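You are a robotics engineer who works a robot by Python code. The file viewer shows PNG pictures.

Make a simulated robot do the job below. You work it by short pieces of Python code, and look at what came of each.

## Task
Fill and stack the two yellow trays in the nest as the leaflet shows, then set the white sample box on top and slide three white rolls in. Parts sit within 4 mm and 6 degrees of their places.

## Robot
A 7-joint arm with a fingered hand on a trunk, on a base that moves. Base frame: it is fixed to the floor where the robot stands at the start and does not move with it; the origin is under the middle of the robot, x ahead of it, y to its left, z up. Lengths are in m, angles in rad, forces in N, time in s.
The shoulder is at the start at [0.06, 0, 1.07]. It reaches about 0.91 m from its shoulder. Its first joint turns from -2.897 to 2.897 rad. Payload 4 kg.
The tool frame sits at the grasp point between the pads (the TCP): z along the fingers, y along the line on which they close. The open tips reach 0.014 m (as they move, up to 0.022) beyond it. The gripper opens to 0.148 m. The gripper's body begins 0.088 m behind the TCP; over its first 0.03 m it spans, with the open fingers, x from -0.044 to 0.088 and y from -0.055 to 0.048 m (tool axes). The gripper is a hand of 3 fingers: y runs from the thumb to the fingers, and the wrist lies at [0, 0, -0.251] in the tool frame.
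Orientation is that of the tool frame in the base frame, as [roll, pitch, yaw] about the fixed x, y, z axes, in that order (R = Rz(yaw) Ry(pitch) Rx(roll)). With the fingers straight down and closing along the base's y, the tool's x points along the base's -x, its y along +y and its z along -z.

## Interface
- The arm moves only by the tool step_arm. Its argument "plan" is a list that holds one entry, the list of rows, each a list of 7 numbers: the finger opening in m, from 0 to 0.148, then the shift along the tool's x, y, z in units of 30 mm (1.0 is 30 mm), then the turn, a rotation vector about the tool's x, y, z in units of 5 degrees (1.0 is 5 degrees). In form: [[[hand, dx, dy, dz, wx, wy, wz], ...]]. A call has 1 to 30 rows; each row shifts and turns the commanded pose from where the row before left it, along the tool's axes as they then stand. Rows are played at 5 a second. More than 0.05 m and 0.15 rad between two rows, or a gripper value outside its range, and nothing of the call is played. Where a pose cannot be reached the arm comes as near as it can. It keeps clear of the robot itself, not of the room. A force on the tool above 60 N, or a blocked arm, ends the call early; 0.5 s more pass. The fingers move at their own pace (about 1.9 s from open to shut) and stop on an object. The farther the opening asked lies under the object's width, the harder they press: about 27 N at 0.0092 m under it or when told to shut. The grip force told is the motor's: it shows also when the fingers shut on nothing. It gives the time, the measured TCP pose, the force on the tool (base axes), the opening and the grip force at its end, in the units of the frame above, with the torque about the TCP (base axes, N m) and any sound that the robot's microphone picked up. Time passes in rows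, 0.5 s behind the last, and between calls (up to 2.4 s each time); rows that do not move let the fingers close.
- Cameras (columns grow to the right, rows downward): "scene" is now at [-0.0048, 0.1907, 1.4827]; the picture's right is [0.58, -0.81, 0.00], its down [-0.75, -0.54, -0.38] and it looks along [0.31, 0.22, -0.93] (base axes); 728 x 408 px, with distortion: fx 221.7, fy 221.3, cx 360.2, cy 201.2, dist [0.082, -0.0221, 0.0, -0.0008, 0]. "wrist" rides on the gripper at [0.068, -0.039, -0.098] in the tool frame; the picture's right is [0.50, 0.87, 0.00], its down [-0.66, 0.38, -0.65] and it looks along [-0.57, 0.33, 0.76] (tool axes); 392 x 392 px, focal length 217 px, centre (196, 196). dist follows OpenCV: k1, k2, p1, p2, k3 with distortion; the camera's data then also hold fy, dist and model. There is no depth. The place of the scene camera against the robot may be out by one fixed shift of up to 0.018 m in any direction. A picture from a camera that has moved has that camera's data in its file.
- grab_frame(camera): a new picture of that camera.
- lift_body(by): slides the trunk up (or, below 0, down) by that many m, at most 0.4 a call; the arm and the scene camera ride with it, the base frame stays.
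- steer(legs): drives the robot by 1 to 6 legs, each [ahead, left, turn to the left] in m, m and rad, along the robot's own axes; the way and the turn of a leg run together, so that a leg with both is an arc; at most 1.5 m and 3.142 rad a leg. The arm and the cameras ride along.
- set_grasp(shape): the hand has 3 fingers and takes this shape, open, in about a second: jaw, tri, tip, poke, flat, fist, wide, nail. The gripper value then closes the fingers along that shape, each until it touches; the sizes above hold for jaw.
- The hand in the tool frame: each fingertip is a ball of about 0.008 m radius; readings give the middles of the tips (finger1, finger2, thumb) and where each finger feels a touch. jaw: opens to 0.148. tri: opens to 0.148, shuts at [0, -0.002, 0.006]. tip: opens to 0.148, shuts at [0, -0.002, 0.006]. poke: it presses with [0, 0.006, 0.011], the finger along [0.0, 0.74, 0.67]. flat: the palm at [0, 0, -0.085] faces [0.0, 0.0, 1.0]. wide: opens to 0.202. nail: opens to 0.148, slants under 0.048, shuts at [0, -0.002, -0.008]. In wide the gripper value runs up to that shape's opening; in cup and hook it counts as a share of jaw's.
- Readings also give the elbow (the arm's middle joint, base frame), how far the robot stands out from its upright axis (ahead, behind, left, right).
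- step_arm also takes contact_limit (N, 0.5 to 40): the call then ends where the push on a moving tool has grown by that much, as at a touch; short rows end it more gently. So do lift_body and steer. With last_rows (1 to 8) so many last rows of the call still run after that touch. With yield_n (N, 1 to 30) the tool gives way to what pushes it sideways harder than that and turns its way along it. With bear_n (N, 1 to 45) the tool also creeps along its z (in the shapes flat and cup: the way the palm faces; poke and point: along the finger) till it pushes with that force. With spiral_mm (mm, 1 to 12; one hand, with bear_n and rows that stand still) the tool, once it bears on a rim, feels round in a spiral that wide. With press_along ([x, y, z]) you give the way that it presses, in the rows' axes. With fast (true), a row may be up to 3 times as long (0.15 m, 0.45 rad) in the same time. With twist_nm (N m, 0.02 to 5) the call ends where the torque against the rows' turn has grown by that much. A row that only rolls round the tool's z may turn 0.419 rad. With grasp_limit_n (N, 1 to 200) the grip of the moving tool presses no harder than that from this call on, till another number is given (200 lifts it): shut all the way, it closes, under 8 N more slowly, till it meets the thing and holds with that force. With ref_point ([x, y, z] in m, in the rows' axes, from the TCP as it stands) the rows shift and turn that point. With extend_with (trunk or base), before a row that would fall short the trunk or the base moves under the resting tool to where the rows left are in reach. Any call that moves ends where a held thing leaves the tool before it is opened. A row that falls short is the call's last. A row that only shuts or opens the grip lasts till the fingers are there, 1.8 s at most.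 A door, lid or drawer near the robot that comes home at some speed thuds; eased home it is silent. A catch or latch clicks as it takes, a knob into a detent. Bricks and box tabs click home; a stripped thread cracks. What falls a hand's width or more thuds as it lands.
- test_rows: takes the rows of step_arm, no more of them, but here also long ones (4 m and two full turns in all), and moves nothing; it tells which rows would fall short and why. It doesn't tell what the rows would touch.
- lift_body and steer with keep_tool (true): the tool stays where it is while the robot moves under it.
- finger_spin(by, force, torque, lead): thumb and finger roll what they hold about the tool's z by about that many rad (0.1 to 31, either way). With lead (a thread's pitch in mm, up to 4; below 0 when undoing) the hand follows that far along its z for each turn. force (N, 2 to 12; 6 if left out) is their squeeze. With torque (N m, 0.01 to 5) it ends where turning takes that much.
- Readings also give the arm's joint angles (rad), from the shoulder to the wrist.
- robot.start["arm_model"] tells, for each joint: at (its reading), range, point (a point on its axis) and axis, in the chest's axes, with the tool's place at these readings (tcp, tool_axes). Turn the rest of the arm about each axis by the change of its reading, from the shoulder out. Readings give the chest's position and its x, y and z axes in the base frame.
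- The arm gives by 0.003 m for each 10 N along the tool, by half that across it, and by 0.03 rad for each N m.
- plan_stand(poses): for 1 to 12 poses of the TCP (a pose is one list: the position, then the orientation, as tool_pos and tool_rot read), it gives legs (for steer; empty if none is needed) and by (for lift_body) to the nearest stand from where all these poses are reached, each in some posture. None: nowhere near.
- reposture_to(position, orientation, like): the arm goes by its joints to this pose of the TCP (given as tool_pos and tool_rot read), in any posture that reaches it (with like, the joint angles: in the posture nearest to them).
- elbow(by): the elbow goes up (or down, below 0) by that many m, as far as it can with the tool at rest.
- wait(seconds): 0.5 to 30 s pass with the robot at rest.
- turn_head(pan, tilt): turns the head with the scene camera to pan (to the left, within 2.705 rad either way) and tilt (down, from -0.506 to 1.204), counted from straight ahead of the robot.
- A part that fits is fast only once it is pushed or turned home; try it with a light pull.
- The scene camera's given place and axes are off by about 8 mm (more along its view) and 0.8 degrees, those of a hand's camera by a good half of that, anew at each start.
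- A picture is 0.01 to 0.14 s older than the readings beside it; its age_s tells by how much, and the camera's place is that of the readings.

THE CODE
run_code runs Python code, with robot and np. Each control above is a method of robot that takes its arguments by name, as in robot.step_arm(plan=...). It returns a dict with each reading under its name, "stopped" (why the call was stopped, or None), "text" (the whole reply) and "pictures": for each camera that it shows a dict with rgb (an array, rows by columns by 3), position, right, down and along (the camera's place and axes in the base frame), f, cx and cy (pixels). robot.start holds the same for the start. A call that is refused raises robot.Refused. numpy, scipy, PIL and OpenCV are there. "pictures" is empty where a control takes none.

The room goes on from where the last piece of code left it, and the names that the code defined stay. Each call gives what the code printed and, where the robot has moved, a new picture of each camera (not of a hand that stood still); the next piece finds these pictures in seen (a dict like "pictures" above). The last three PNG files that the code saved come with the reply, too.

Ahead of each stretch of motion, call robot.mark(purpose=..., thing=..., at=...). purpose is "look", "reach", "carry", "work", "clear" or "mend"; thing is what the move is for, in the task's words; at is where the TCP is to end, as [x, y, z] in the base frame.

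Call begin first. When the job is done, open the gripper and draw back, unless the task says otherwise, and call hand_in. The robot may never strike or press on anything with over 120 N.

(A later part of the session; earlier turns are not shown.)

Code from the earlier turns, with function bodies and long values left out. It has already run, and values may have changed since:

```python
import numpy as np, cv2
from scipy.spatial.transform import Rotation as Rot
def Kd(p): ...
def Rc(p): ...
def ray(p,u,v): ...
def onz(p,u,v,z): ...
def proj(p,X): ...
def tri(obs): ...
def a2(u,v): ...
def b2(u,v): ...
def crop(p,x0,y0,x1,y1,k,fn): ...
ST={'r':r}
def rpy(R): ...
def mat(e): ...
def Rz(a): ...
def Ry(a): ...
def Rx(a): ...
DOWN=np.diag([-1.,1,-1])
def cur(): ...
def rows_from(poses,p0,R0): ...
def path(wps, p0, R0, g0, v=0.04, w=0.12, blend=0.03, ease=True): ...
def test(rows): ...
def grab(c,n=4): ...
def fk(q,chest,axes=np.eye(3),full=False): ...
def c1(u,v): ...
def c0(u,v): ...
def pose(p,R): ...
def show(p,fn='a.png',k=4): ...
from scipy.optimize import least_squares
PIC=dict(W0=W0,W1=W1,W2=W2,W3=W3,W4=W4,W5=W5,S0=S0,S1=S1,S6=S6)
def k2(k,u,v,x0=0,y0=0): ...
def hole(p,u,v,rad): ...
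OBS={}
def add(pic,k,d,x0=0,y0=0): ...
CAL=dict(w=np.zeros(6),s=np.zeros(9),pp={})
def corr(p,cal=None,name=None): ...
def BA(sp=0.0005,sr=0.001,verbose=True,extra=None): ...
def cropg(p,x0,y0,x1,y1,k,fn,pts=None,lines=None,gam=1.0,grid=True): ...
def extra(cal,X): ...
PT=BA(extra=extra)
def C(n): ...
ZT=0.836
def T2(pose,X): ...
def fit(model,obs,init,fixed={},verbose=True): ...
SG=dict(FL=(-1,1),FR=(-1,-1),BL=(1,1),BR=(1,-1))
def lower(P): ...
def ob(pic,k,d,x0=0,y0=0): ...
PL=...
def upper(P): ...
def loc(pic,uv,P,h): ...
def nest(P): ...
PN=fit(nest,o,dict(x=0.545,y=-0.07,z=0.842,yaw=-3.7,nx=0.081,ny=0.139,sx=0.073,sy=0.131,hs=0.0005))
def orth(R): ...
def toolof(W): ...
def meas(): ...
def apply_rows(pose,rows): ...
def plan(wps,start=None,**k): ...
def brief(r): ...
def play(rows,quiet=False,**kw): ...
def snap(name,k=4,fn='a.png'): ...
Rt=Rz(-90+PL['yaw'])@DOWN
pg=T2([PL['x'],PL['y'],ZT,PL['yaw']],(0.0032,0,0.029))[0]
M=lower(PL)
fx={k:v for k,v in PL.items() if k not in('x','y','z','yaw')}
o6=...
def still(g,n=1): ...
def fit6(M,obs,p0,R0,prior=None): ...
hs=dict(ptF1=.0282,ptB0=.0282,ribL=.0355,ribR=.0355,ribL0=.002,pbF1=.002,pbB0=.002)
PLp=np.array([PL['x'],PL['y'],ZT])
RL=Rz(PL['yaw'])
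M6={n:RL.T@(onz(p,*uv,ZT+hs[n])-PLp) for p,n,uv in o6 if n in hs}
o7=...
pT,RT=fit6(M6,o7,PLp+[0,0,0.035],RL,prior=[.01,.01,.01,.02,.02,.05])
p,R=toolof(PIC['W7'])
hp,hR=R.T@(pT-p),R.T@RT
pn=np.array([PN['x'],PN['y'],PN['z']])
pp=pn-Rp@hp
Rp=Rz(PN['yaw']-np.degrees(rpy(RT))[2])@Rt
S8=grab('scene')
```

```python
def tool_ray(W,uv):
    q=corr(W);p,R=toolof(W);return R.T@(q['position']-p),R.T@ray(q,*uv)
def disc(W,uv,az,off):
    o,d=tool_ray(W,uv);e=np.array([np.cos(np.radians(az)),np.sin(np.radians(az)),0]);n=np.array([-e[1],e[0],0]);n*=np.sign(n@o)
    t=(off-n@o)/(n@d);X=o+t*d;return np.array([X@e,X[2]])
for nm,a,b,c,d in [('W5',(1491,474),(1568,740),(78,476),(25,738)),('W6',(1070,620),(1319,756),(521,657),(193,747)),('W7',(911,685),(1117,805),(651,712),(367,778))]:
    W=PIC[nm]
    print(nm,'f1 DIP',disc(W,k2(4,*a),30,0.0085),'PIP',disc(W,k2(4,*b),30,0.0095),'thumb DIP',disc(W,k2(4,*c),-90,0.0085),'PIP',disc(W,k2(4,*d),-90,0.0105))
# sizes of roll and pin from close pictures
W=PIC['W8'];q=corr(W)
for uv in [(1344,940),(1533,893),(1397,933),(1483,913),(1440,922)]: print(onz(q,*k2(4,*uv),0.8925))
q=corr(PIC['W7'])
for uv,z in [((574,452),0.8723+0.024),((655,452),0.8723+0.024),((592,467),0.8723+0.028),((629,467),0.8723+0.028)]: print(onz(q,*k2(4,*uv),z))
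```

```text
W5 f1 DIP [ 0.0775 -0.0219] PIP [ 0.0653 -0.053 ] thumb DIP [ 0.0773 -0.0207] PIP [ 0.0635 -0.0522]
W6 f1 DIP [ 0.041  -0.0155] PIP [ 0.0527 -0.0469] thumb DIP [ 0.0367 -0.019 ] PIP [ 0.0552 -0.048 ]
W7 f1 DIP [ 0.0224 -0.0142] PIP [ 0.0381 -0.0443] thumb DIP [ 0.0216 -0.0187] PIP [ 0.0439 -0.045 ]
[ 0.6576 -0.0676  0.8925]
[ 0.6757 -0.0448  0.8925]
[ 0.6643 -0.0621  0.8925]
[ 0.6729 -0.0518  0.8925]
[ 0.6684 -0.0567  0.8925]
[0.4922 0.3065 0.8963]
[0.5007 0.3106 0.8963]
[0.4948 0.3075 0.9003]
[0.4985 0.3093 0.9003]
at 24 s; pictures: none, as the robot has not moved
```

```python
def hand_spheres(g):
    rho=g/2+0.008;S=[]
    for az,tab in ((30,0),(150,0),(-90,1)):
        if tab==0: rr=[0.004,0.026,0.082];D=[(0.0224,-0.0142),(0.041,-0.0155),(0.0775,-0.022)];Pp=[(0.038,-0.044),(0.0527,-0.047),(0.0653,-0.053)]
        else: rr=[0.0105,0.0295,0.082];D=[(0.0216,-0.0187),(0.0367,-0.019),(0.0773,-0.0207)];Pp=[(0.044,-0.045),(0.055,-0.048),(0.0635,-0.052)]
        I=lambda A:np.array([np.interp(rho,rr,np.array(A)[:,k]) for k in (0,1)])
        ch=[(np.array([rho,0.006]),0.008),(I(D),0.009),(I(Pp),0.0115),(np.array([0.04,-0.09]),0.013)]
        e=np.array([np.cos(np.radians(az)),np.sin(np.radians(az))])
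        for (a,ra),(b,rb) in zip(ch[:-1],ch[1:]):
            for t in np.linspace(0,1,7)[:-1]:
                c=a+(b-a)*t;S.append([c[0]*e[0],c[0]*e[1],c[1],ra+(rb-ra)*t])
    S+=[[0,0,-0.125,0.048],[0,0,-0.16,0.045],[0,0,-0.2,0.045],[0,0,-0.251,0.055],[0.07,-0.039,-0.108,0.02],[0.045,-0.026,-0.12,0.018]]
    for az in (30,150,-90): S.append([0.036*np.cos(np.radians(az)),0.036*np.sin(np.radians(az)),-0.105,0.02])
    return np.array(S)
def sd_cyl(X,c,rad,z0,z1):
    a=np.hypot(X[:,0]-c[0],X[:,1]-c[1])-rad;b=np.maximum(z0-X[:,2],X[:,2]-z1)
    return np.hypot(np.maximum(a,0),np.maximum(b,0))+np.minimum(np.maximum(a,b),0)
def sd_box(X,c,R,h):
    q=np.abs((X-c)@R)-h;return np.linalg.norm(np.maximum(q,0),axis=1)+np.minimum(q.max(1),0)
ROLL={n:X[:2].copy() for n,X in PT.items() if n[0] in 'gyw' and n[1].isdigit()}
ZR=0.8925
TL=[0.5445,-0.0706,0.8425,-3.6]     # lower tray in the nest
PLACED={}
def pin(n): return T2(TL,((0.033 if n[0]=='B' else -0.033),(0.072,0.024,-0.024,-0.072)[int(n[1])],0))[0]
EXTRA={}
def obstacles():
    O={}
    for n,c in ROLL.items(): O[n]=(lambda X,c=c:sd_cyl(X,c,0.015,ZT,ZR))
    for n in PLACED: O[n]=(lambda X,c=pin(n):sd_cyl(X,c,0.015,TL[2],TL[2]+0.059))
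    for n,(sx,sy) in SG.items():
        c=T2(TL,(sx*0.048,sy*0.113,0))[0]
        O['post'+n]=(lambda X,c=c:np.minimum(sd_cyl(X,c,0.0075,TL[2],TL[2]+0.063),sd_cyl(X,c,0.004,TL[2],TL[2]+0.074)))
    O['rib']=lambda X:sd_box(X,np.array(TL[:3])+[0,0,0.018],Rz(TL[3]),np.array([0.0015,0.04,0.018]))
    O['table']=lambda X:sd_box(X,np.array([0.67,-0.07,ZT-0.02]),Rz(-3.6),np.array([0.27,0.6,0.02]))
    O['wall']=lambda X:-(X-np.array([0.935,-0.07,0]))@Rz(-3.6)[:,0]
    Rlf=Rz(-3.9)@Ry(30)
    O['leaflet']=lambda X:sd_box(X,np.array([0.628,-0.344,0.839])+Rlf@[0.003,0,0.15],Rlf,np.array([0.003,0.207,0.152]))
    O.update(EXTRA);return O
def clear(p,R,g,skip=(),n=3,held=None):
    S=hand_spheres(g)
    if held is not None: S=np.vstack([S,held])
    X=S[:,:3]@R.T+p
    d=sorted((round(float((f(X)-S[:,3]).min())*1000,1),k) for k,f in obstacles().items() if k not in skip)
    return d[:n]
def Rv(y): return Rz(y)@DOWN
seq=[('B0','g5'),('B1','y4'),('B2','g6'),('B3','y7'),('F0','y8'),('F1','g3'),('F2','y9'),('F3','g2')]
sv=dict(ROLL)
for pn_,rn in seq:
    c=ROLL.pop(rn)
    print(rn,'pick ',[(y,clear(np.array([*c,ZR-0.004]),Rv(y),0.044,n=1)[0][0]) for y in range(-150,-29,10)])
    print(pn_,'place',[(y,clear(pin(pn_)+[0,0,0.055],Rv(y),0.04,n=1)[0][0]) for y in range(-150,-29,10)])
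    PLACED[pn_]=rn
ROLL=sv;PLACED={}
```

```text
g5 pick  [(-150, 15.7), (-140, 9.3), (-130, 3.5), (-120, -0.6), (-110, -2.3), (-100, -1.4), (-90, 2.1), (-80, 7.5), (-70, 13.8), (-60, 20.3), (-50, 24.8), (-40, 22.4), (-30, 16.6)]
B0 place [(-150, 16.1), (-140, 19.4), (-130, 15.8), (-120, 9.8), (-110, 3.3), (-100, -3.1), (-90, -8.2), (-80, -9.9), (-70, -4.7), (-60, 1.6), (-50, 8.1), (-40, 13.9), (-30, 16.1)]
y4 pick  [(-150, 38.5), (-140, 38.5), (-130, 33.3), (-120, 28.3), (-110, 24.6), (-100, 24.0), (-90, 26.8), (-80, 32.4), (-70, 38.5), (-60, 38.5), (-50, 38.5), (-40, 38.5), (-30, 38.5)]
B1 place [(-150, 4.5), (-140, 9.9), (-130, 7.8), (-120, 6.5), (-110, 5.8), (-100, 5.2), (-90, -0.7), (-80, -6.0), (-70, -7.6), (-60, -7.9), (-50, -7.1), (-40, -2.3), (-30, 3.5)]
g6 pick  [(-150, -8.0), (-140, -7.3), (-130, -2.7), (-120, 3.3), (-110, 9.7), (-100, 14.3), (-90, 13.2), (-80, 13.9), (-70, 7.5), (-60, 1.2), (-50, -4.5), (-40, -7.5), (-30, -8.0)]
B2 place [(-150, 4.5), (-140, 9.8), (-130, 7.8), (-120, 6.5), (-110, 5.8), (-100, 5.2), (-90, -0.7), (-80, -6.0), (-70, -7.6), (-60, -7.9), (-50, -7.1), (-40, -2.3), (-30, 3.5)]
y7 pick  [(-150, 38.5), (-140, 38.5), (-130, 36.3), (-120, 35.8), (-110, 37.6), (-100, 38.5), (-90, 38.5), (-80, 38.5), (-70, 38.5), (-60, 38.5), (-50, 38.5), (-40, 38.5), (-30, 38.5)]
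B3 place [(-150, 4.5), (-140, 9.9), (-130, 3.4), (-120, -3.0), (-110, -8.2), (-100, -10.0), (-90, -4.8), (-80, -6.0), (-70, -7.6), (-60, -7.9), (-50, -7.1), (-40, -2.3), (-30, 3.5)]
y8 pick  [(-150, 25.1), (-140, 31.5), (-130, 38.3), (-120, 38.5), (-110, 38.5), (-100, 33.8), (-90, 27.2), (-80, 21.6), (-70, 17.7), (-60, 16.1), (-50, 16.9), (-40, 20.1), (-30, 25.1)]
F0 place [(-150, -1.7), (-140, 2.9), (-130, 8.4), (-120, 14.1), (-110, 19.6), (-100, 16.9), (-90, 14.4), (-80, 9.9), (-70, 3.4), (-60, -3.0), (-50, -8.2), (-40, -10.0), (-30, -4.8)]
g3 pick  [(-150, 25.4), (-140, 20.4), (-130, 14.0), (-120, 7.5), (-110, 1.8), (-100, -2.1), (-90, -3.6), (-80, -2.5), (-70, 1.0), (-60, 6.5), (-50, 12.9), (-40, 19.4), (-30, 25.6)]
F1 place [(-150, 4.5), (-140, 5.7), (-130, 6.3), (-120, 7.4), (-110, 9.5), (-100, 5.2), (-90, -0.7), (-80, -6.0), (-70, -7.6), (-60, -7.9), (-50, -7.1), (-40, -2.3), (-30, 3.5)]
y9 pick  [(-150, 30.8), (-140, 26.1), (-130, 23.3), (-120, 22.8), (-110, 21.5), (-100, 16.4), (-90, 13.2), (-80, 12.4), (-70, 14.2), (-60, 18.2), (-50, 23.9), (-40, 30.4), (-30, 30.8)]
F2 place [(-150, 4.5), (-140, 5.7), (-130, 6.3), (-120, 7.4), (-110, 9.2), (-100, 5.2), (-90, -0.7), (-80, -6.0), (-70, -7.6), (-60, -7.9), (-50, -7.1), (-40, -2.3), (-30, 3.5)]
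g2 pick  [(-150, 24.0), (-140, 25.0), (-130, 27.1), (-120, 30.1), (-110, 32.9), (-100, 36.3), (-90, 37.2), (-80, 33.6), (-70, 30.7), (-60, 27.7), (-50, 25.4), (-40, 24.1), (-30, 24.0)]
F3 place [(-150, -8.2), (-140, -9.9), (-130, -4.7), (-120, 1.6), (-110, 8.1), (-100, 5.2), (-90, -0.7), (-80, -6.0), (-70, -7.6), (-60, -7.9), (-50, -7.1), (-40, -2.3), (-30, -3.9)]
at 24 s; pictures: none, as the robot has not moved
```

```python
robot.mark(purpose="clear",thing="lower yellow tray",at=(pp+[0,0,0.08]).tolist())
p0,R0=ST['cmd']
r=play(still(0.025,1),quiet=True)
c=ROLL['g5'];Rk=Rv(-148)
robot.mark(purpose="reach",thing="pale roll for the lower tray",at=[c[0],c[1],ZR-0.004])
r=play(plan([((p0[0],p0[1],0.96),R0,0.035),((c[0]+0.005,c[1]+0.03,0.96),Rk,0.046),((c[0],c[1],ZR+0.035),Rk,0.046)],v=0.035))
W=snap('W10')
S9=grab('scene');cropg(S9,370,150,510,260,9,'b.png')
print(proj(corr(W),[[*ROLL[n],ZR] for n in ('g5','g6','g3','y7')]))
```

```text
t 29.1 stop None | pos [ 0.4976 -0.3471  0.9274] err mm [ 3.4  0.2 -0.1] mrad [-2. -2.  3.] rd [-1.8 -2.1 -0.4] F [-1.0, -0.4, -0.5] T [0.0, -0.01, -0.01] w 0.0457 gf 0.1 q [0.005, 0.942, -1.293, 1.738, 0.963, 1.246, -0.543]
  > fingertips: [[0.0273, 0.0156, 0.0057], [-0.0276, 0.0147, 0.0065], [0.0003, -0.0301, 0.0067]]
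[[190.9756 154.873 ]
 [236.5255 202.3002]
 [298.47   180.9879]
 [165.8136 228.9533]]
at 29 s; pictures: scene, wrist, a.png, b.png
```

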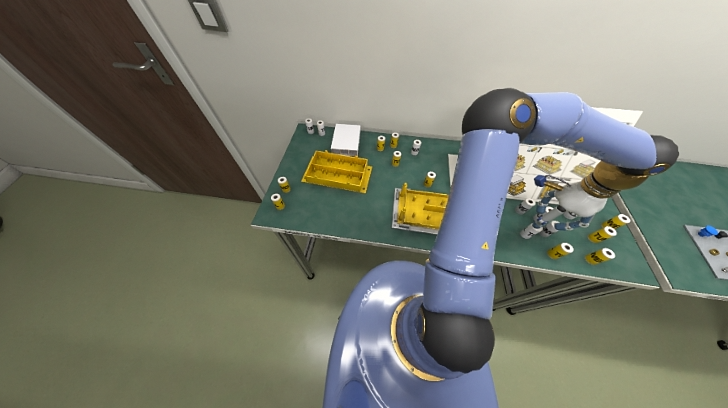

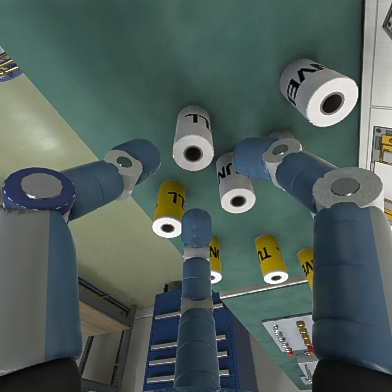

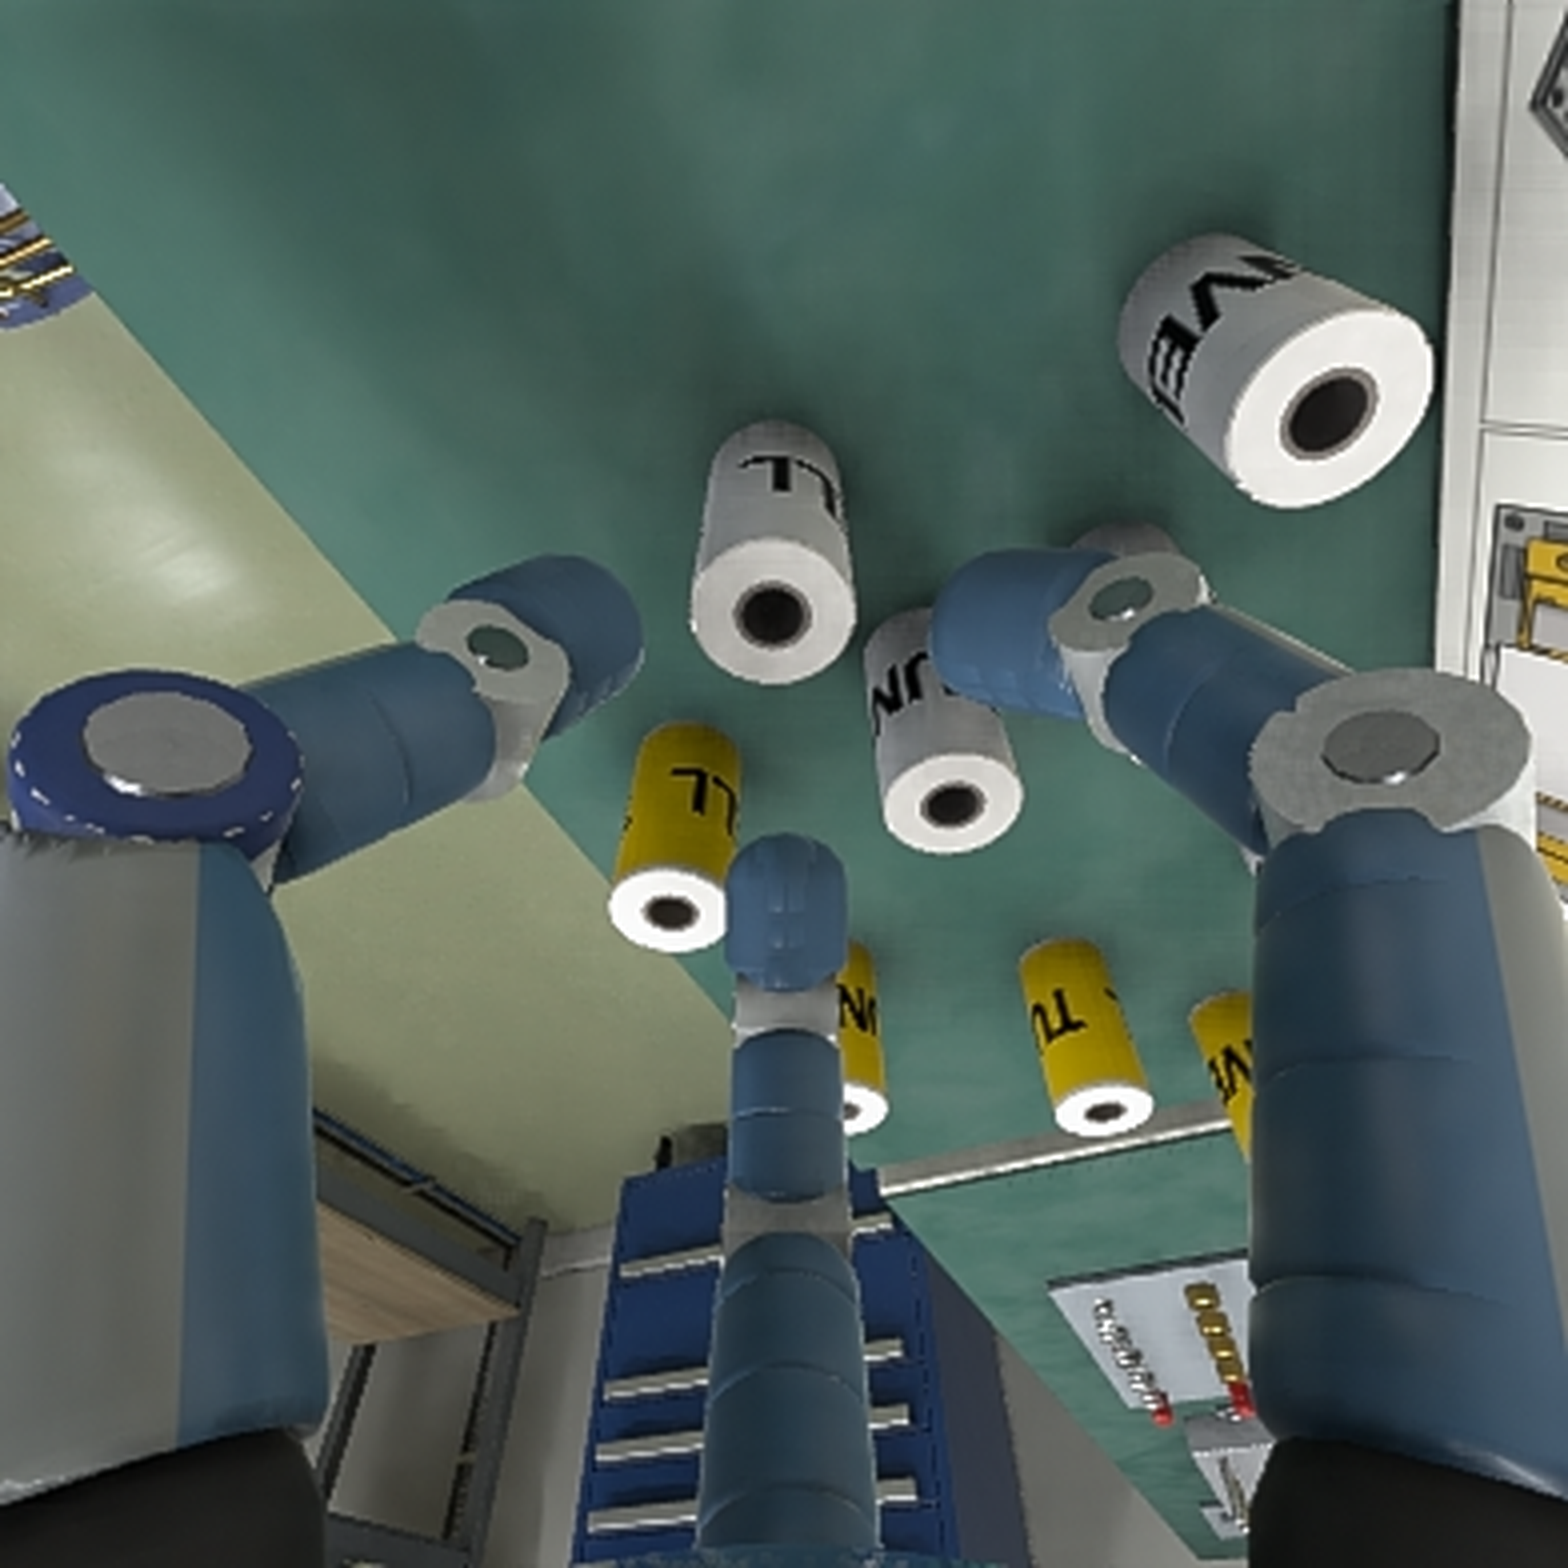

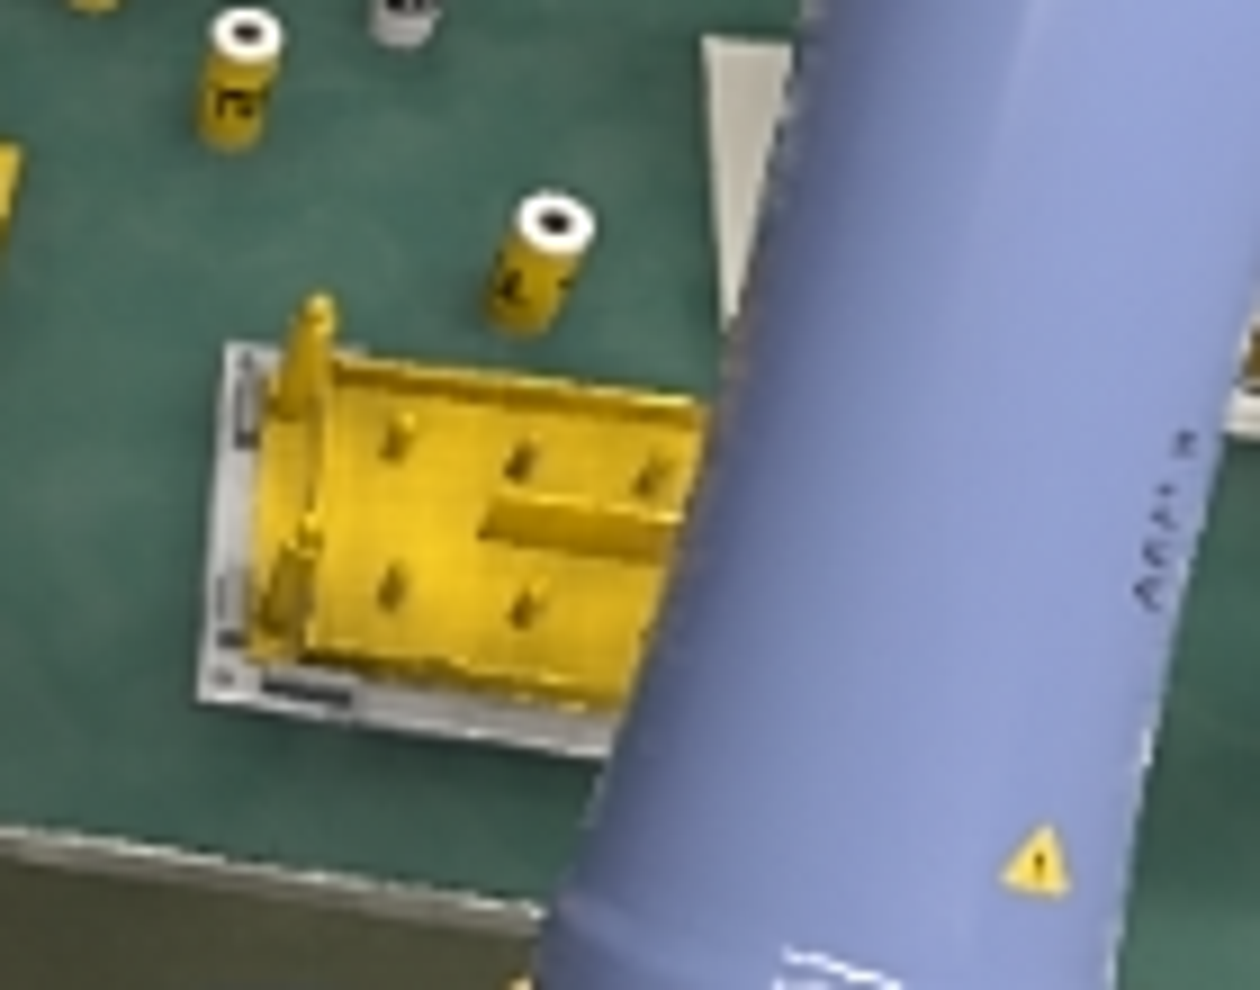

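```python
def addholes(pic,d,k=4):
    p=PIC[pic]
    for n,uv in d.items():
        uv=k2(k,*uv);X=onz(p,*uv,ZR);dep=(X-p['position'])@p['along'];rad=max(1.6,0.0085*p['f']/dep)
        new=hole(p,*uv,rad)
        OBS[(pic,n)]=new if np.hypot(new[0]-uv[0],new[1]-uv[1])<0.5 else uv
addholes('W10',dict(g5=(773,615),g6=(952,805),g2=(1330,412),y7=(671,912),y9=(1104,1111)))
addholes('W8',dict(y4=(1440,922),g2=(501,1355),g3=(398,1384)))
PT=BA(sp=0.001,sr=0.002,extra=extra)
for n in ('g5','g6','g2','y7','y4','FL','BR'): print(n,PT[n])
for n in ['W2','W3','W4','W5','W8','W10']:
    W=PIC[n];rr=W['r'];p,R=toolof(W);pf,Rf=fk(rr['joint angles'],rr['chest position'],rr['chest axes'])
    print(n,'rd-cam',((np.array(rr['tool_pos'])-p)*1000).round(1),'fk-cam',((pf-p)*1000).round(1),'BA',(CAL['pp'][n]*1000).round(1))
print(meas(),toolof(PIC['W10']))
```

```text
cost 83.1130217276417 417
w [ 0.0006  0.002   0.0021 -0.0054 -0.0048  0.0027] +- [0.0006 0.0027 0.0031 0.0014 0.0019 0.002 ]
s [ 0.0056  0.0048 -0.0054  0.0062  0.017   0.0025 -0.0001  0.0014  0.0005]
S0 [ 0.2655 -0.1645 -0.1381 -0.0031 -0.6467 -0.2461] rms 0.18 []
S1 [-0.2667  0.1784  0.1435  0.0625  0.4033  0.1058] rms 0.17 []
W0 [-0.2907 -0.2029  0.2107  0.8842  1.7573  2.4974] rms 0.22 []
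W10 [-0.6188 -0.3447  0.0746 -0.3634  0.6282 -0.1043] rms 0.08 []
W2 [ 0.8654 -0.2619 -0.24    1.3668 -0.5583 -0.8951] rms 0.13 []
W3 [ 0.3737  0.653  -0.6699  0.6803  0.4535 -0.3344] rms 0.18 []
W4 [ 0.3774  0.0871  0.7939 -1.9167  0.0945 -1.8559] rms 0.13 []
W5 [-0.5414 -0.448  -0.4778 -0.9325  0.6968  1.4762] rms 0.17 []
W8 [-0.1301  0.5351  0.3147 -0.3714 -0.0899 -0.5988] rms 0.32 []
g5 [ 0.4944 -0.3475  0.8925]
g6 [ 0.506  -0.4043  0.8926]
g2 [ 0.5832 -0.3564  0.8925]
y7 [ 0.4358 -0.4054  0.8925]
y4 [ 0.6683 -0.0569  0.8927]
FL [0.4727 0.0731 0.8432]
BR [ 0.6168 -0.2147  0.8433]
W2 rd-cam [-0.9 -1.4 -1.4] fk-cam [ 0.4 -1.4 -1.2] BA [ 0.9 -0.3 -0.2  1.4 -0.6 -0.9]
W3 rd-cam [-0.2 -1.7 -1.4] fk-cam [-0.5 -3.  -1.2] BA [ 0.4  0.7 -0.7  0.7  0.5 -0.3]
W4 rd-cam [-0.  -3.1 -0.9] fk-cam [ 0.4 -2.5  0.7] BA [ 0.4  0.1  0.8 -1.9  0.1 -1.9]
W5 rd-cam [-2.  -1.3 -0.8] fk-cam [-0.6 -2.4 -0.8] BA [-0.5 -0.4 -0.5 -0.9  0.7  1.5]
W8 rd-cam [ 0.  -3.4 -1. ] fk-cam [ 0.1 -2.3 -1.3] BA [-0.1  0.5  0.3 -0.4 -0.1 -0.6]
W10 rd-cam [-1.8 -2.1 -0.4] fk-cam [-1.8 -2.8  0. ] BA [-0.6 -0.3  0.1 -0.4  0.6 -0.1]
(array([ 0.4976, -0.3471,  0.9274]), array([[ 0.8463,  0.5327,  0.0016],
       [ 0.5327, -0.8463, -0.002 ],
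       [ 0.0003,  0.0026, -1.    ]])) (array([ 0.4976, -0.3471,  0.9274]), array([[ 0.8463,  0.5327,  0.0016],
       [ 0.5327, -0.8463, -0.002 ],
       [ 0.0003,  0.0026, -1.    ]]))
at 29 s; pictures: none, as the robot has not moved
```

```python
def see_roll(W,n):
    q=corr(W);uv=proj(q,[*ROLL[n],ZR])[0];dep=(np.array([*ROLL[n],ZR])-q['position'])@q['along'];rad=0.0085*q['f']/dep
    u2=hole(W,*uv,rad);X=onz(q,*u2,ZR);return X,np.array(u2)-uv
def corrected(target):
    # command that brings the measured tool to target, if the present error persists
    p,R=meas();return np.array(target)+(ST['cmd'][0]-p)
def pick_top(n,W,Rk):
    X,d=see_roll(W,n);print(n,X,'px',d)
    assert np.linalg.norm(X[:2]-ROLL[n])<0.004
    t=corrected(X+[0,0,-0.004])
    r=play(plan([(t+[0,0,0.02],Rk,0.046),(t,Rk,0.044)],v=0.014,blend=0.008))
    r=play(still(0.0,2),grasp_limit_n=12)
    return t
t=pick_top('g5',W,Rk)
W=snap('W11',fn='b.png',k=3)
robot.mark(purpose="carry",thing="pale roll for the lower tray",at=(pin('B0')+[0,0,0.055]).tolist())
r=play(plan([(t+[0,0,0.07],Rk,0.0)],v=0.025))
W=snap('W12')
```

```text
g5 [ 0.4951 -0.3471  0.8925] px [ 0.9393 -0.7267]
t 31.0 stop None | pos [ 0.4947 -0.3471  0.8886] err mm [ 3.   0.2 -0. ] mrad [-2. -4.  3.] rd [-1.5 -2.8 -1.1] F [-0.1, 0.0, -0.3] T [0.02, -0.01, -0.02] w 0.0441 gf 0.1 q [0.03, 0.981, -1.222, 1.778, 1.018, 1.164, -0.578]
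  > fingertips: [[0.0258, 0.0157, 0.0052], [-0.0264, 0.0148, 0.0064], [0.0006, -0.0299, 0.0058]]
t 32.5 stop None | pos [ 0.4947 -0.347   0.8885] err mm [ 3.   0.2 -0.1] mrad [-2. -4.  3.] rd [-1.4 -2.8 -1.1] F [0.4, -0.2, -0.4] T [-0.02, 0.0, -0.01] w 0.0252 gf 12.2 q [0.03, 0.981, -1.222, 1.778, 1.018, 1.164, -0.578]
  > mean force: [-0.02, 0.03, -0.01]
  > fingertips: [[0.0181, 0.0095, 0.0053], [-0.017, 0.0088, 0.0062], [0.0001, -0.0184, 0.0048]]
  > touch: [[0.0134, 0.0085, 0.0047], [-0.0122, 0.0078, 0.0061], [0.0, -0.0133, 0.0058]]
t 34.0 stop None | pos [ 0.4941 -0.346   0.9589] err mm [2.4 1.3 0.3] mrad [-2. -3.  3.] rd [-0.9 -2.7 -1. ] F [-0.8, -0.6, -0.4] T [-0.01, 0.02, -0.02] w 0.0246 gf 11.9 q [-0.017, 0.904, -1.346, 1.716, 0.92, 1.302, -0.524]
  > fingertips: [[0.0181, 0.0095, 0.0053], [-0.017, 0.0088, 0.0062], [0.0001, -0.0184, 0.0048]]
  > touch: [[0.0127, 0.0082, 0.0047], [-0.0117, 0.0075, 0.0055], [0.0001, -0.0126, 0.0051]]
at 34 s; pictures: scene, wrist, b.png, a.png
```

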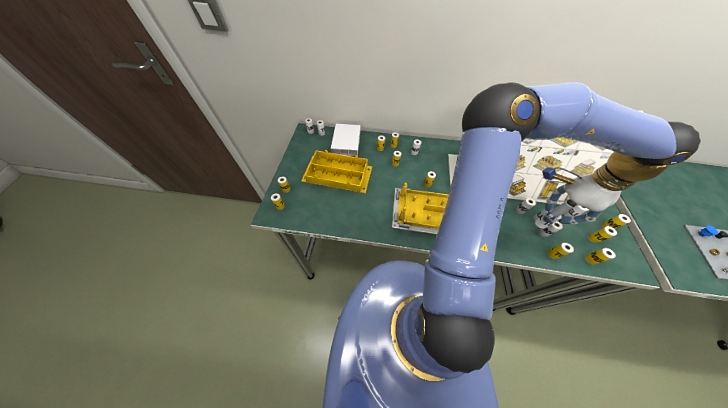

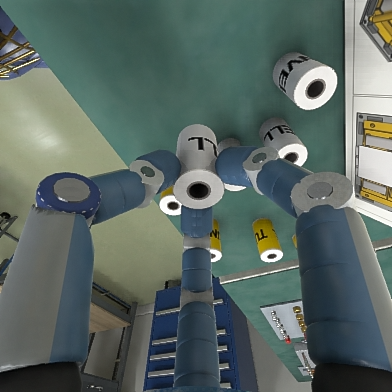

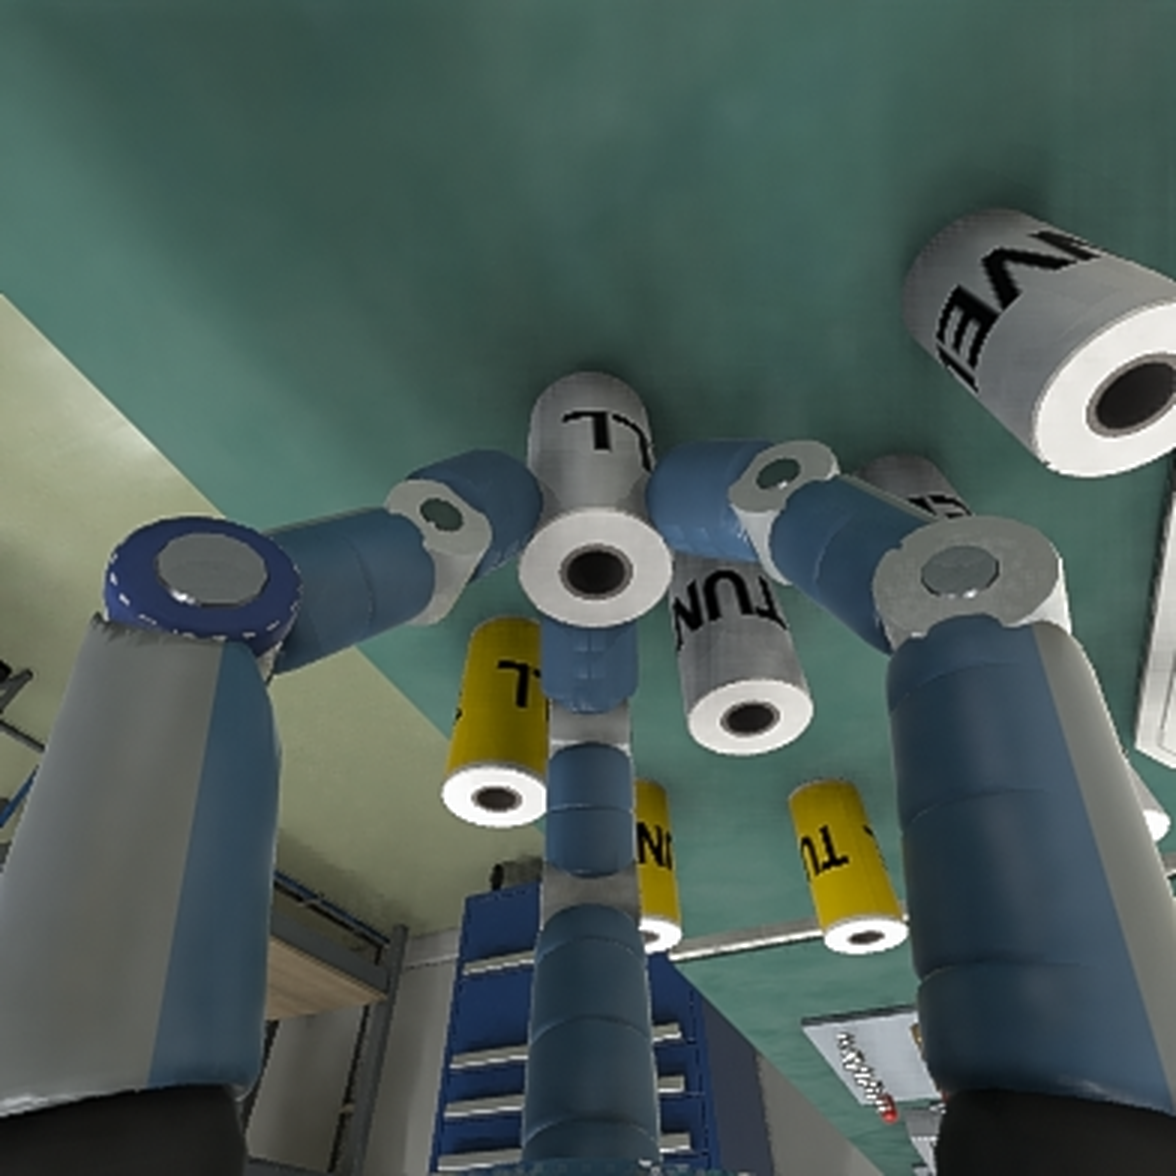

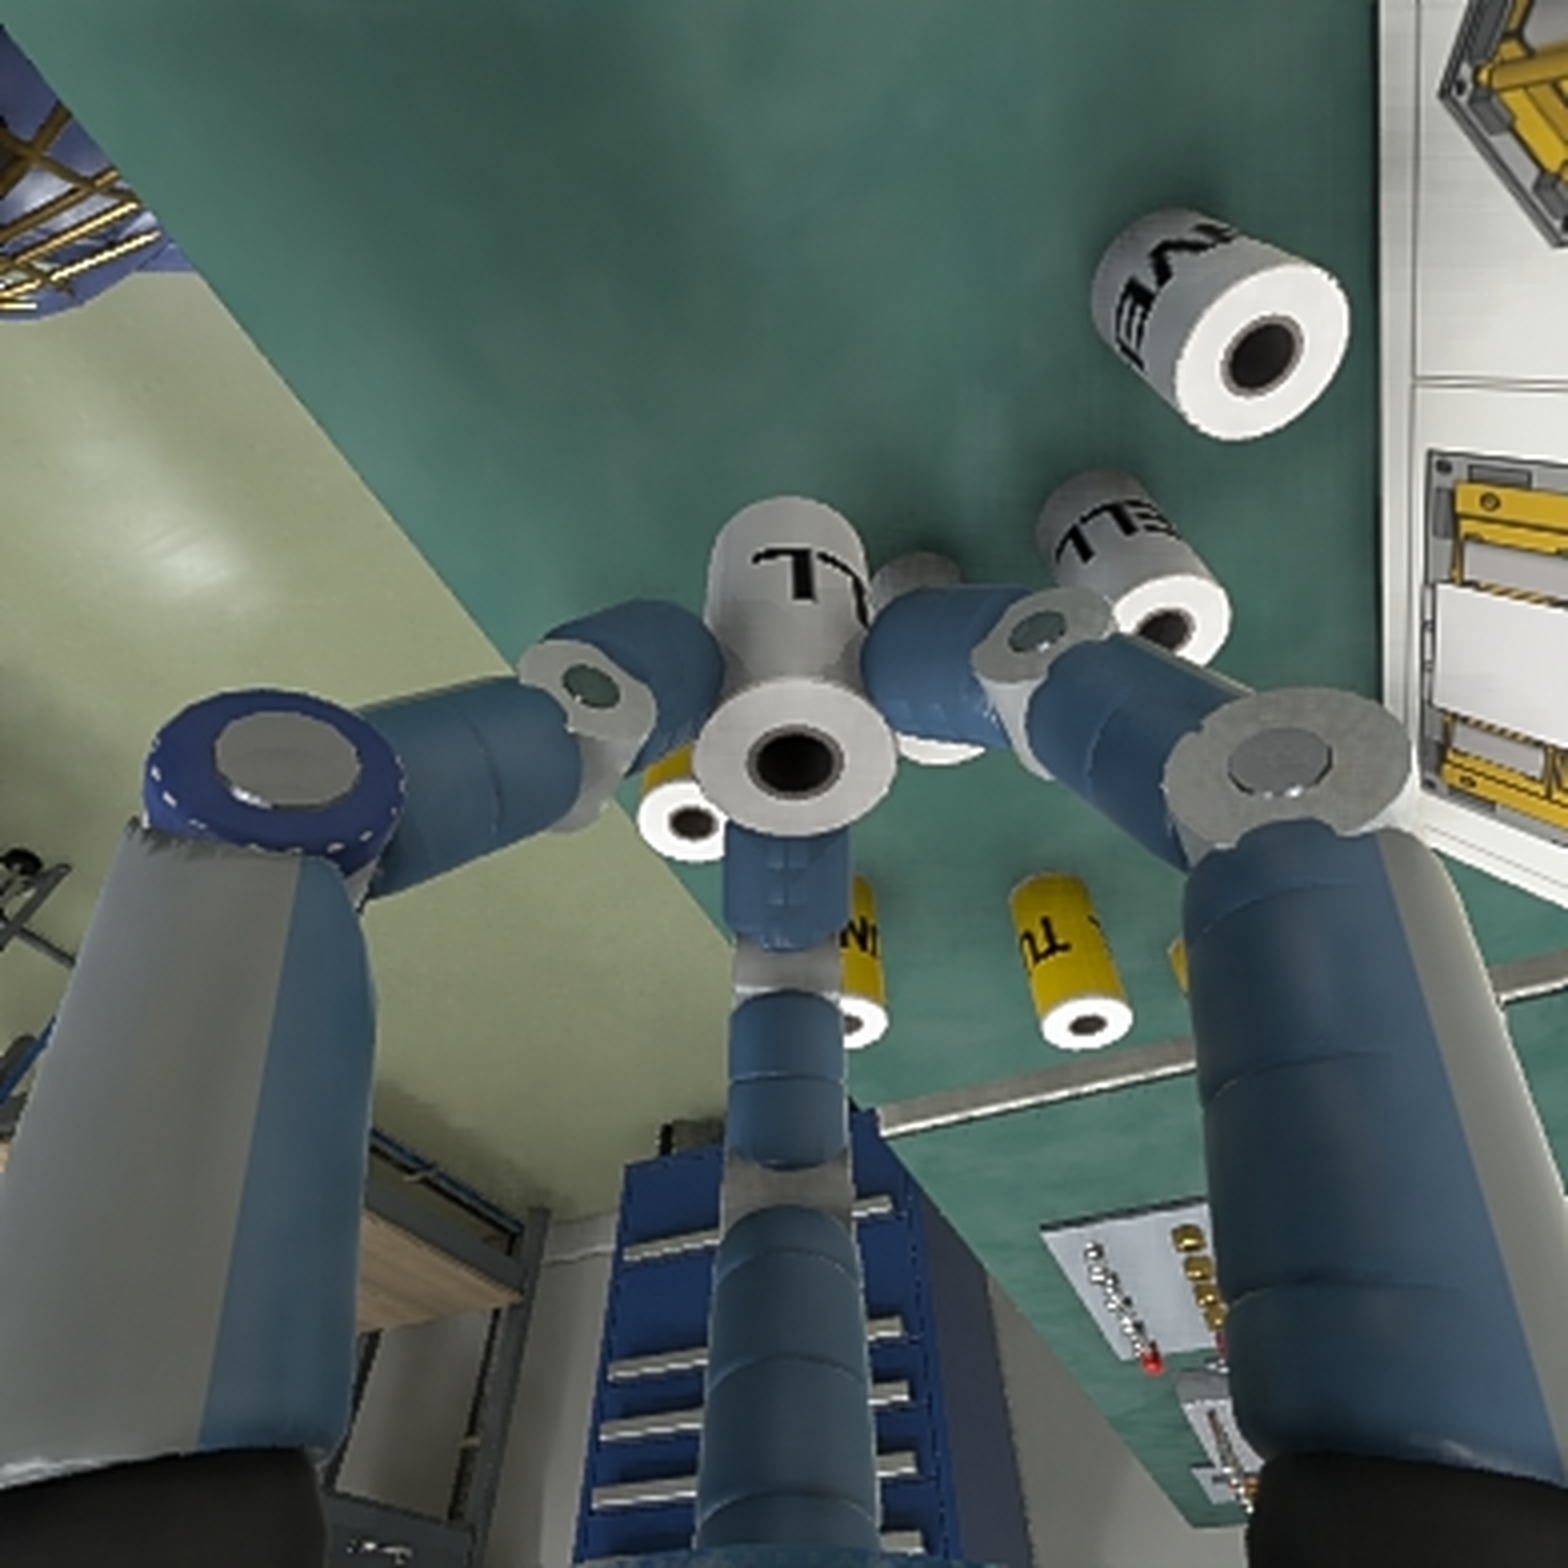

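```python
def circ(c,R,rad,n=24):
    a=np.linspace(0,2*np.pi,n+1);return np.array(c)+rad*(np.outer(np.cos(a),R[:,0])+np.outer(np.sin(a),R[:,1]))
def inhand(W,X):
    # bottom centre of the held roll in the tool frame, from the picture taken at the grip
    q=corr(W);p,R=toolof(W);uv=hole(W,*proj(q,X)[0],0.0085*217/0.118);Xt=onz(q,*uv,ZR)
    b=(Xt+X)/2;b[2]=ZT;print('top moved mm',((Xt-X)*1000).round(1),'bottom in tool',(R.T@(b-p)*1000).round(1))
    return R.T@(b-p)
X,_=see_roll(PIC['W10'],'g5');hb=inhand(PIC['W11'],X);ROLL.pop('g5')
Rq=Rv(-140)
tp=pin('B0')+[0,0,0.002]-Rq@hb
p0=ST['cmd'][0]
r=play(plan([((p0[0],p0[1]+0.02,0.99),None,0.0),((tp[0]-0.005,tp[1]-0.02,0.99),Rq,0.0),(tp+[-0.002,-0.001,0.052],Rq,0.0)],v=0.04))
W=snap('W13',fn=None)
def overlay_lower(W,fn='a.png',k=4):
    q=corr(W);L=[]
    for n in ['B0','B1','B2','B3','F0','F1','F2','F3']: L.append(proj(q,circ(pin(n)+[0,0,0.0282],np.eye(3),0.002)))
    for sx,sy in SG.values(): L.append(proj(q,circ(T2(TL,(sx*0.048,sy*0.113,0.074))[0],np.eye(3),0.002)))
    p,R=toolof(W);L.append(proj(q,circ(p+R@hb,R,0.0148)))
    cropg(W,0,0,392,392,k,fn,lines=L)
overlay_lower(W)
```

```text
top moved mm [-0.3 -2.4  0. ] bottom in tool [-0.6  1.  52.5]
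t 36.8 stop None | pos [ 0.5808 -0.0002  0.9491] err mm [1.  0.5 0.1] mrad [-2. -1. -2.] rd [-1.  -2.  -1.7] F [0.1, 0.6, 0.1] T [-0.05, -0.03, 0.03] w 0.0249 gf 11.9 q [-1.044, 0.955, -1.538, 1.997, 1.007, 1.302, 0.01]
  > fingertips: [[0.0181, 0.0095, 0.0053], [-0.0168, 0.0101, 0.0047], [0.0001, -0.0184, 0.0048]]
  > touch: [[0.0132, 0.0075, 0.0057], [-0.012, 0.0086, 0.0046], [0.0, -0.0136, 0.0053]]
at 37 s; pictures: scene, wrist, a.png
```

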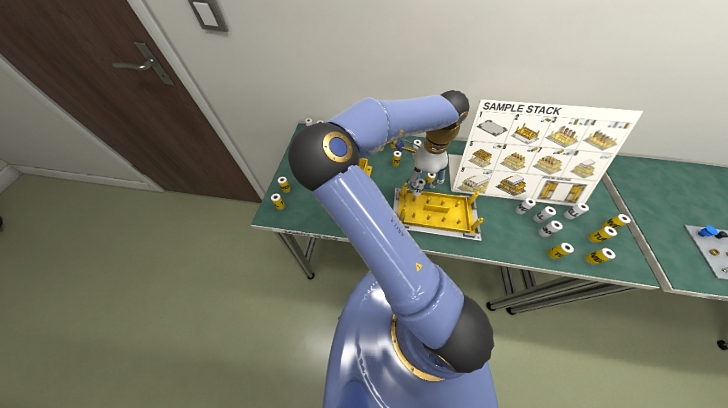

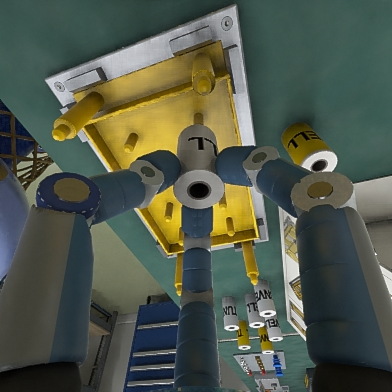

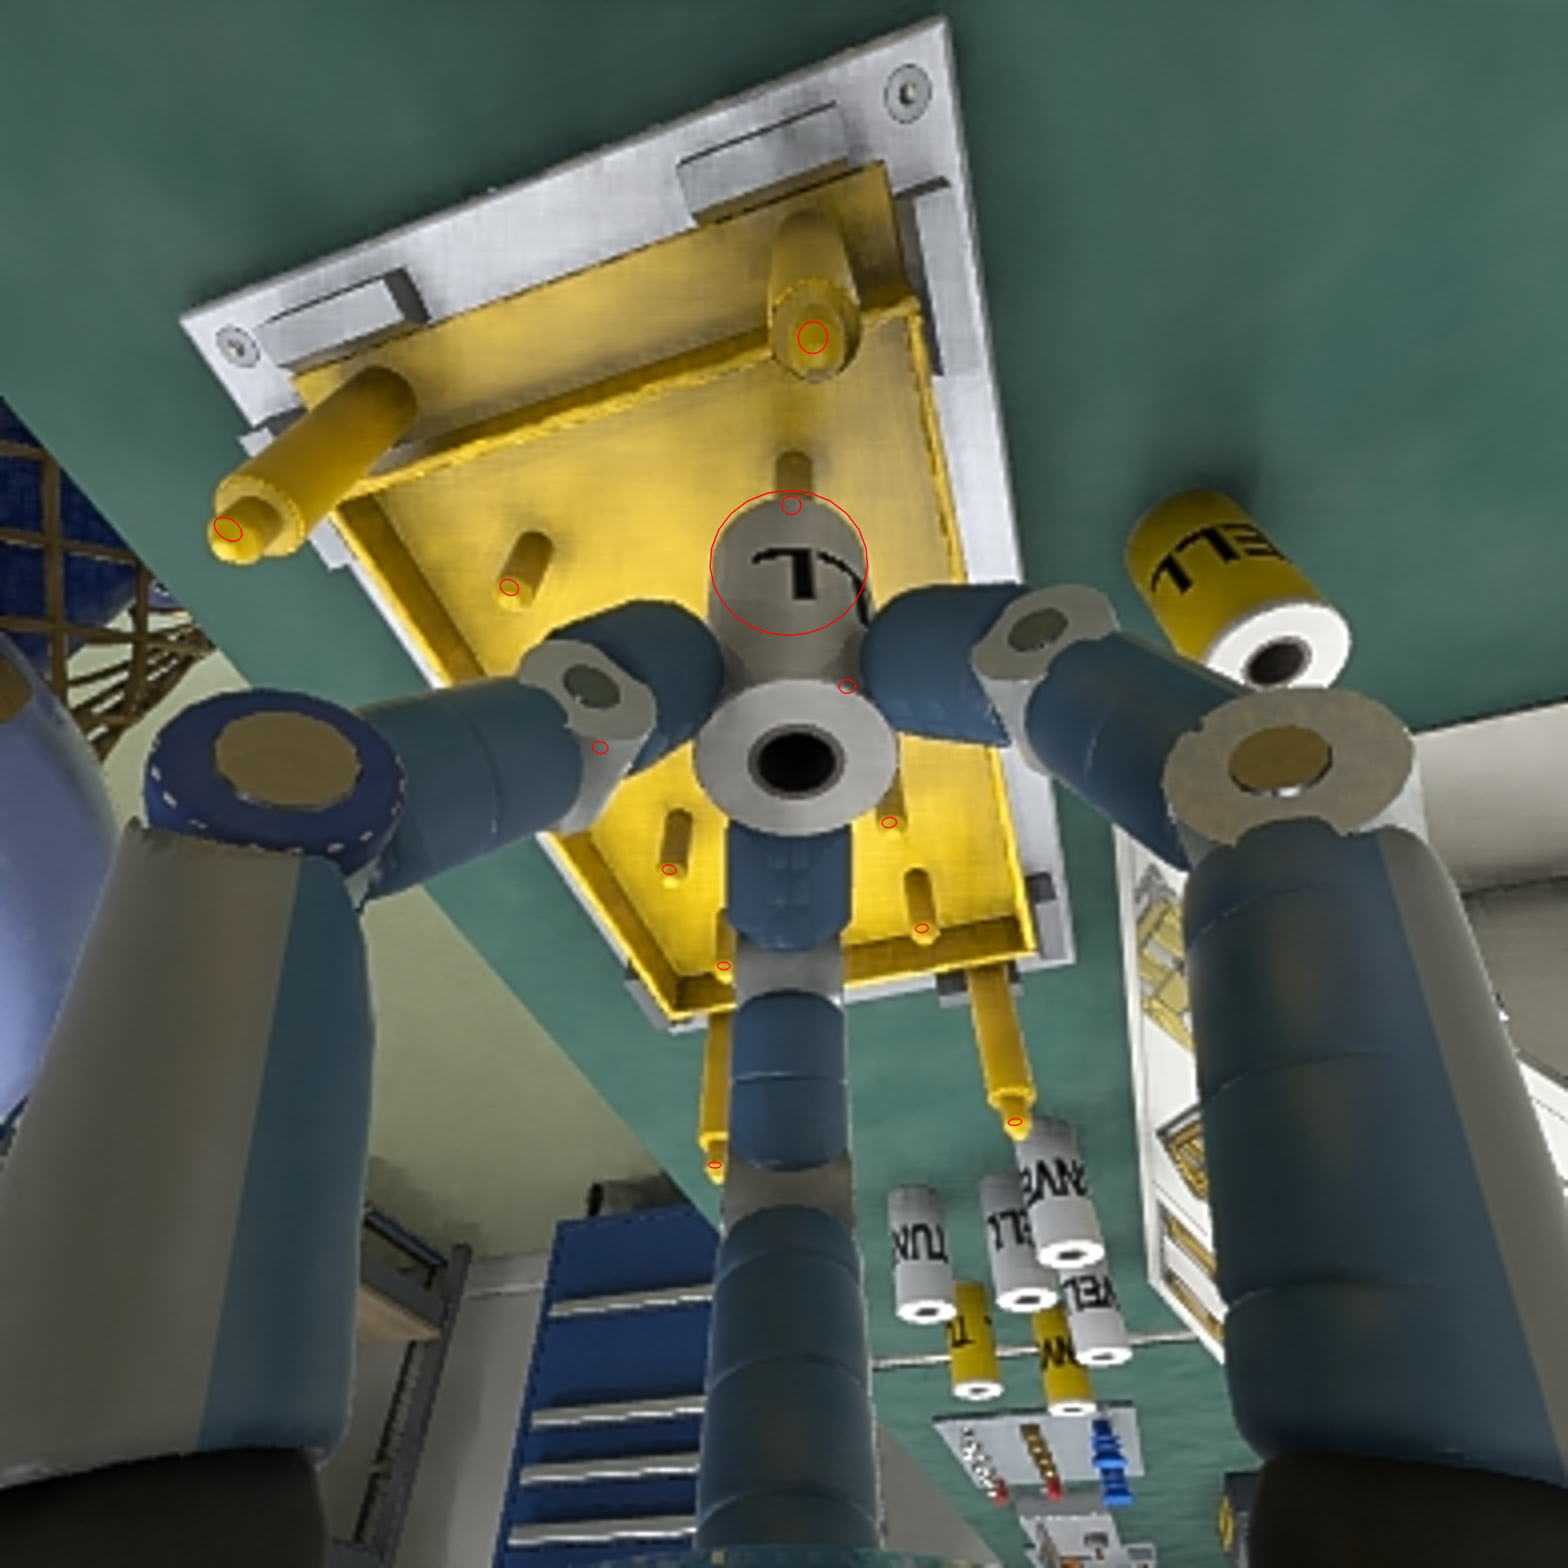

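```python
add('W13',4,dict(sBL=(908,93),sFL=(238,345),BL=(944,20),FL=(181,322),BR=(1073,963)))
addholes('W13',dict(y4=(1279,661),g6=(926,1311),g3=(1027,1300),g2=(1070,1254),y9=(977,1390)))
addholes('W12',dict(g2=(1263,353),y7=(693,822),y9=(1087,1023)))
addholes('W11',dict(g6=(750,717),y7=(496,798),y9=(867,937)),k=3)
PT=BA(sp=0.0007,sr=0.0015,extra=extra)
for n in ('g5','g6','g2','y7','y4','FL','BR','sBL','sFL'): print(n,PT[n])
o=ob('W13',4,dict(ptF0=(513,597),ptF2=(672,878),ptB3=(924,936),pBL=(815,358),pFL=(228,548),pBR=(1019,1133),pFR=(716,1176),shFL=(260,515),shBL=(814,322),shBR=(1011,1101),pbF0=(535,547),pbF2=(679,821),pbB3=(916,879),pbB0=(794,469),tBL=(883,163),tFL=(294,375),rBR=(1035,954),rFR=(670,1019)))
fx={k:v for k,v in PL.items() if k not in('x','y','z','yaw','hP','hS','hp')}
P13=fit(lower,o,dict(x=TL[0],y=TL[1],z=TL[2],yaw=TL[3],hP=0.074,hS=0.063,hp=0.028),fx)
```

```text
cost 108.88884005816726 467
w [ 0.0005  0.002   0.0022 -0.0052 -0.0047  0.0032] +- [0.0005 0.0027 0.003  0.001  0.0014 0.0014]
s [ 0.0062  0.0057 -0.0058  0.007   0.0169  0.0025  0.0003  0.0016  0.0002]
S0 [ 0.1449 -0.0981 -0.0818 -0.0572 -0.5129 -0.1341] rms 0.19 []
S1 [-0.1433  0.1057  0.0828  0.1557  0.3188  0.0798] rms 0.16 []
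W0 [-0.3562 -0.0753  0.0434  0.6012  0.9959  2.4969] rms 0.23 []
W10 [-0.7125 -0.3114  0.3661 -0.3389  0.6027 -0.2101] rms 0.07 []
W11 [-0.0914  0.0344 -0.1571  0.241   0.1885 -0.6038] rms 0.07 []
W12 [ 0.1144 -0.1121 -0.5358  0.2052 -0.2588  0.3213] rms 0.05 []
W13 [ 0.2558  1.0625 -0.7771  0.3998 -0.4525  0.5188] rms 0.26 [('FL', [0.2, -0.8])]
W2 [ 0.732  -0.3501 -0.1008  1.0602 -0.876  -0.8106] rms 0.13 []
W3 [ 0.3628  0.4186 -0.282   0.9312  0.2296 -0.7029] rms 0.19 []
W4 [ 0.283  -0.3485  1.062  -2.0653  0.2377 -1.2766] rms 0.2 [('BL', [-0.1, -0.8])]
W5 [-0.5253 -0.5839 -0.1203 -1.0903  0.8613  1.323 ] rms 0.23 [('BL', [-0.4, 0.8])]
W8 [-0.0813  0.4383  0.648  -0.4461 -0.2841 -0.6639] rms 0.35 []
g5 [ 0.4942 -0.3474  0.8928]
g6 [ 0.5057 -0.4042  0.8928]
g2 [ 0.583  -0.3564  0.8928]
y7 [ 0.4356 -0.4053  0.8928]
y4 [ 0.6687 -0.0573  0.8929]
FL [0.4724 0.0724 0.8435]
BR [ 0.6165 -0.2148  0.8438]
sBL [0.6252 0.0552 0.8439]
sFL [0.4801 0.0642 0.8445]
{'a': 0.0239, 'b': 0.033, 'px': 0.0478, 'py': 0.1131, 'tx': 0.0657, 'ty': 0.1226, 'ry': 0.1019, 'hr': 0.0201, 'rl': 0.039, 'hrib': 0.0362, 'x': 0.545, 'y': -0.0713, 'z': 0.8439, 'yaw': -3.5188, 'hP': 0.0748, 'hS': 0.0635, 'hp': 0.0276}
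rms 0.6 [('shBL', [-0.0, 2.8]), ('pbF2', [0.1, -0.9]), ('pbB3', [-0.3, -0.9]), ('tFL', [-1.0, 0.8])]
at 37 s; pictures: none, as the robot has not moved
```

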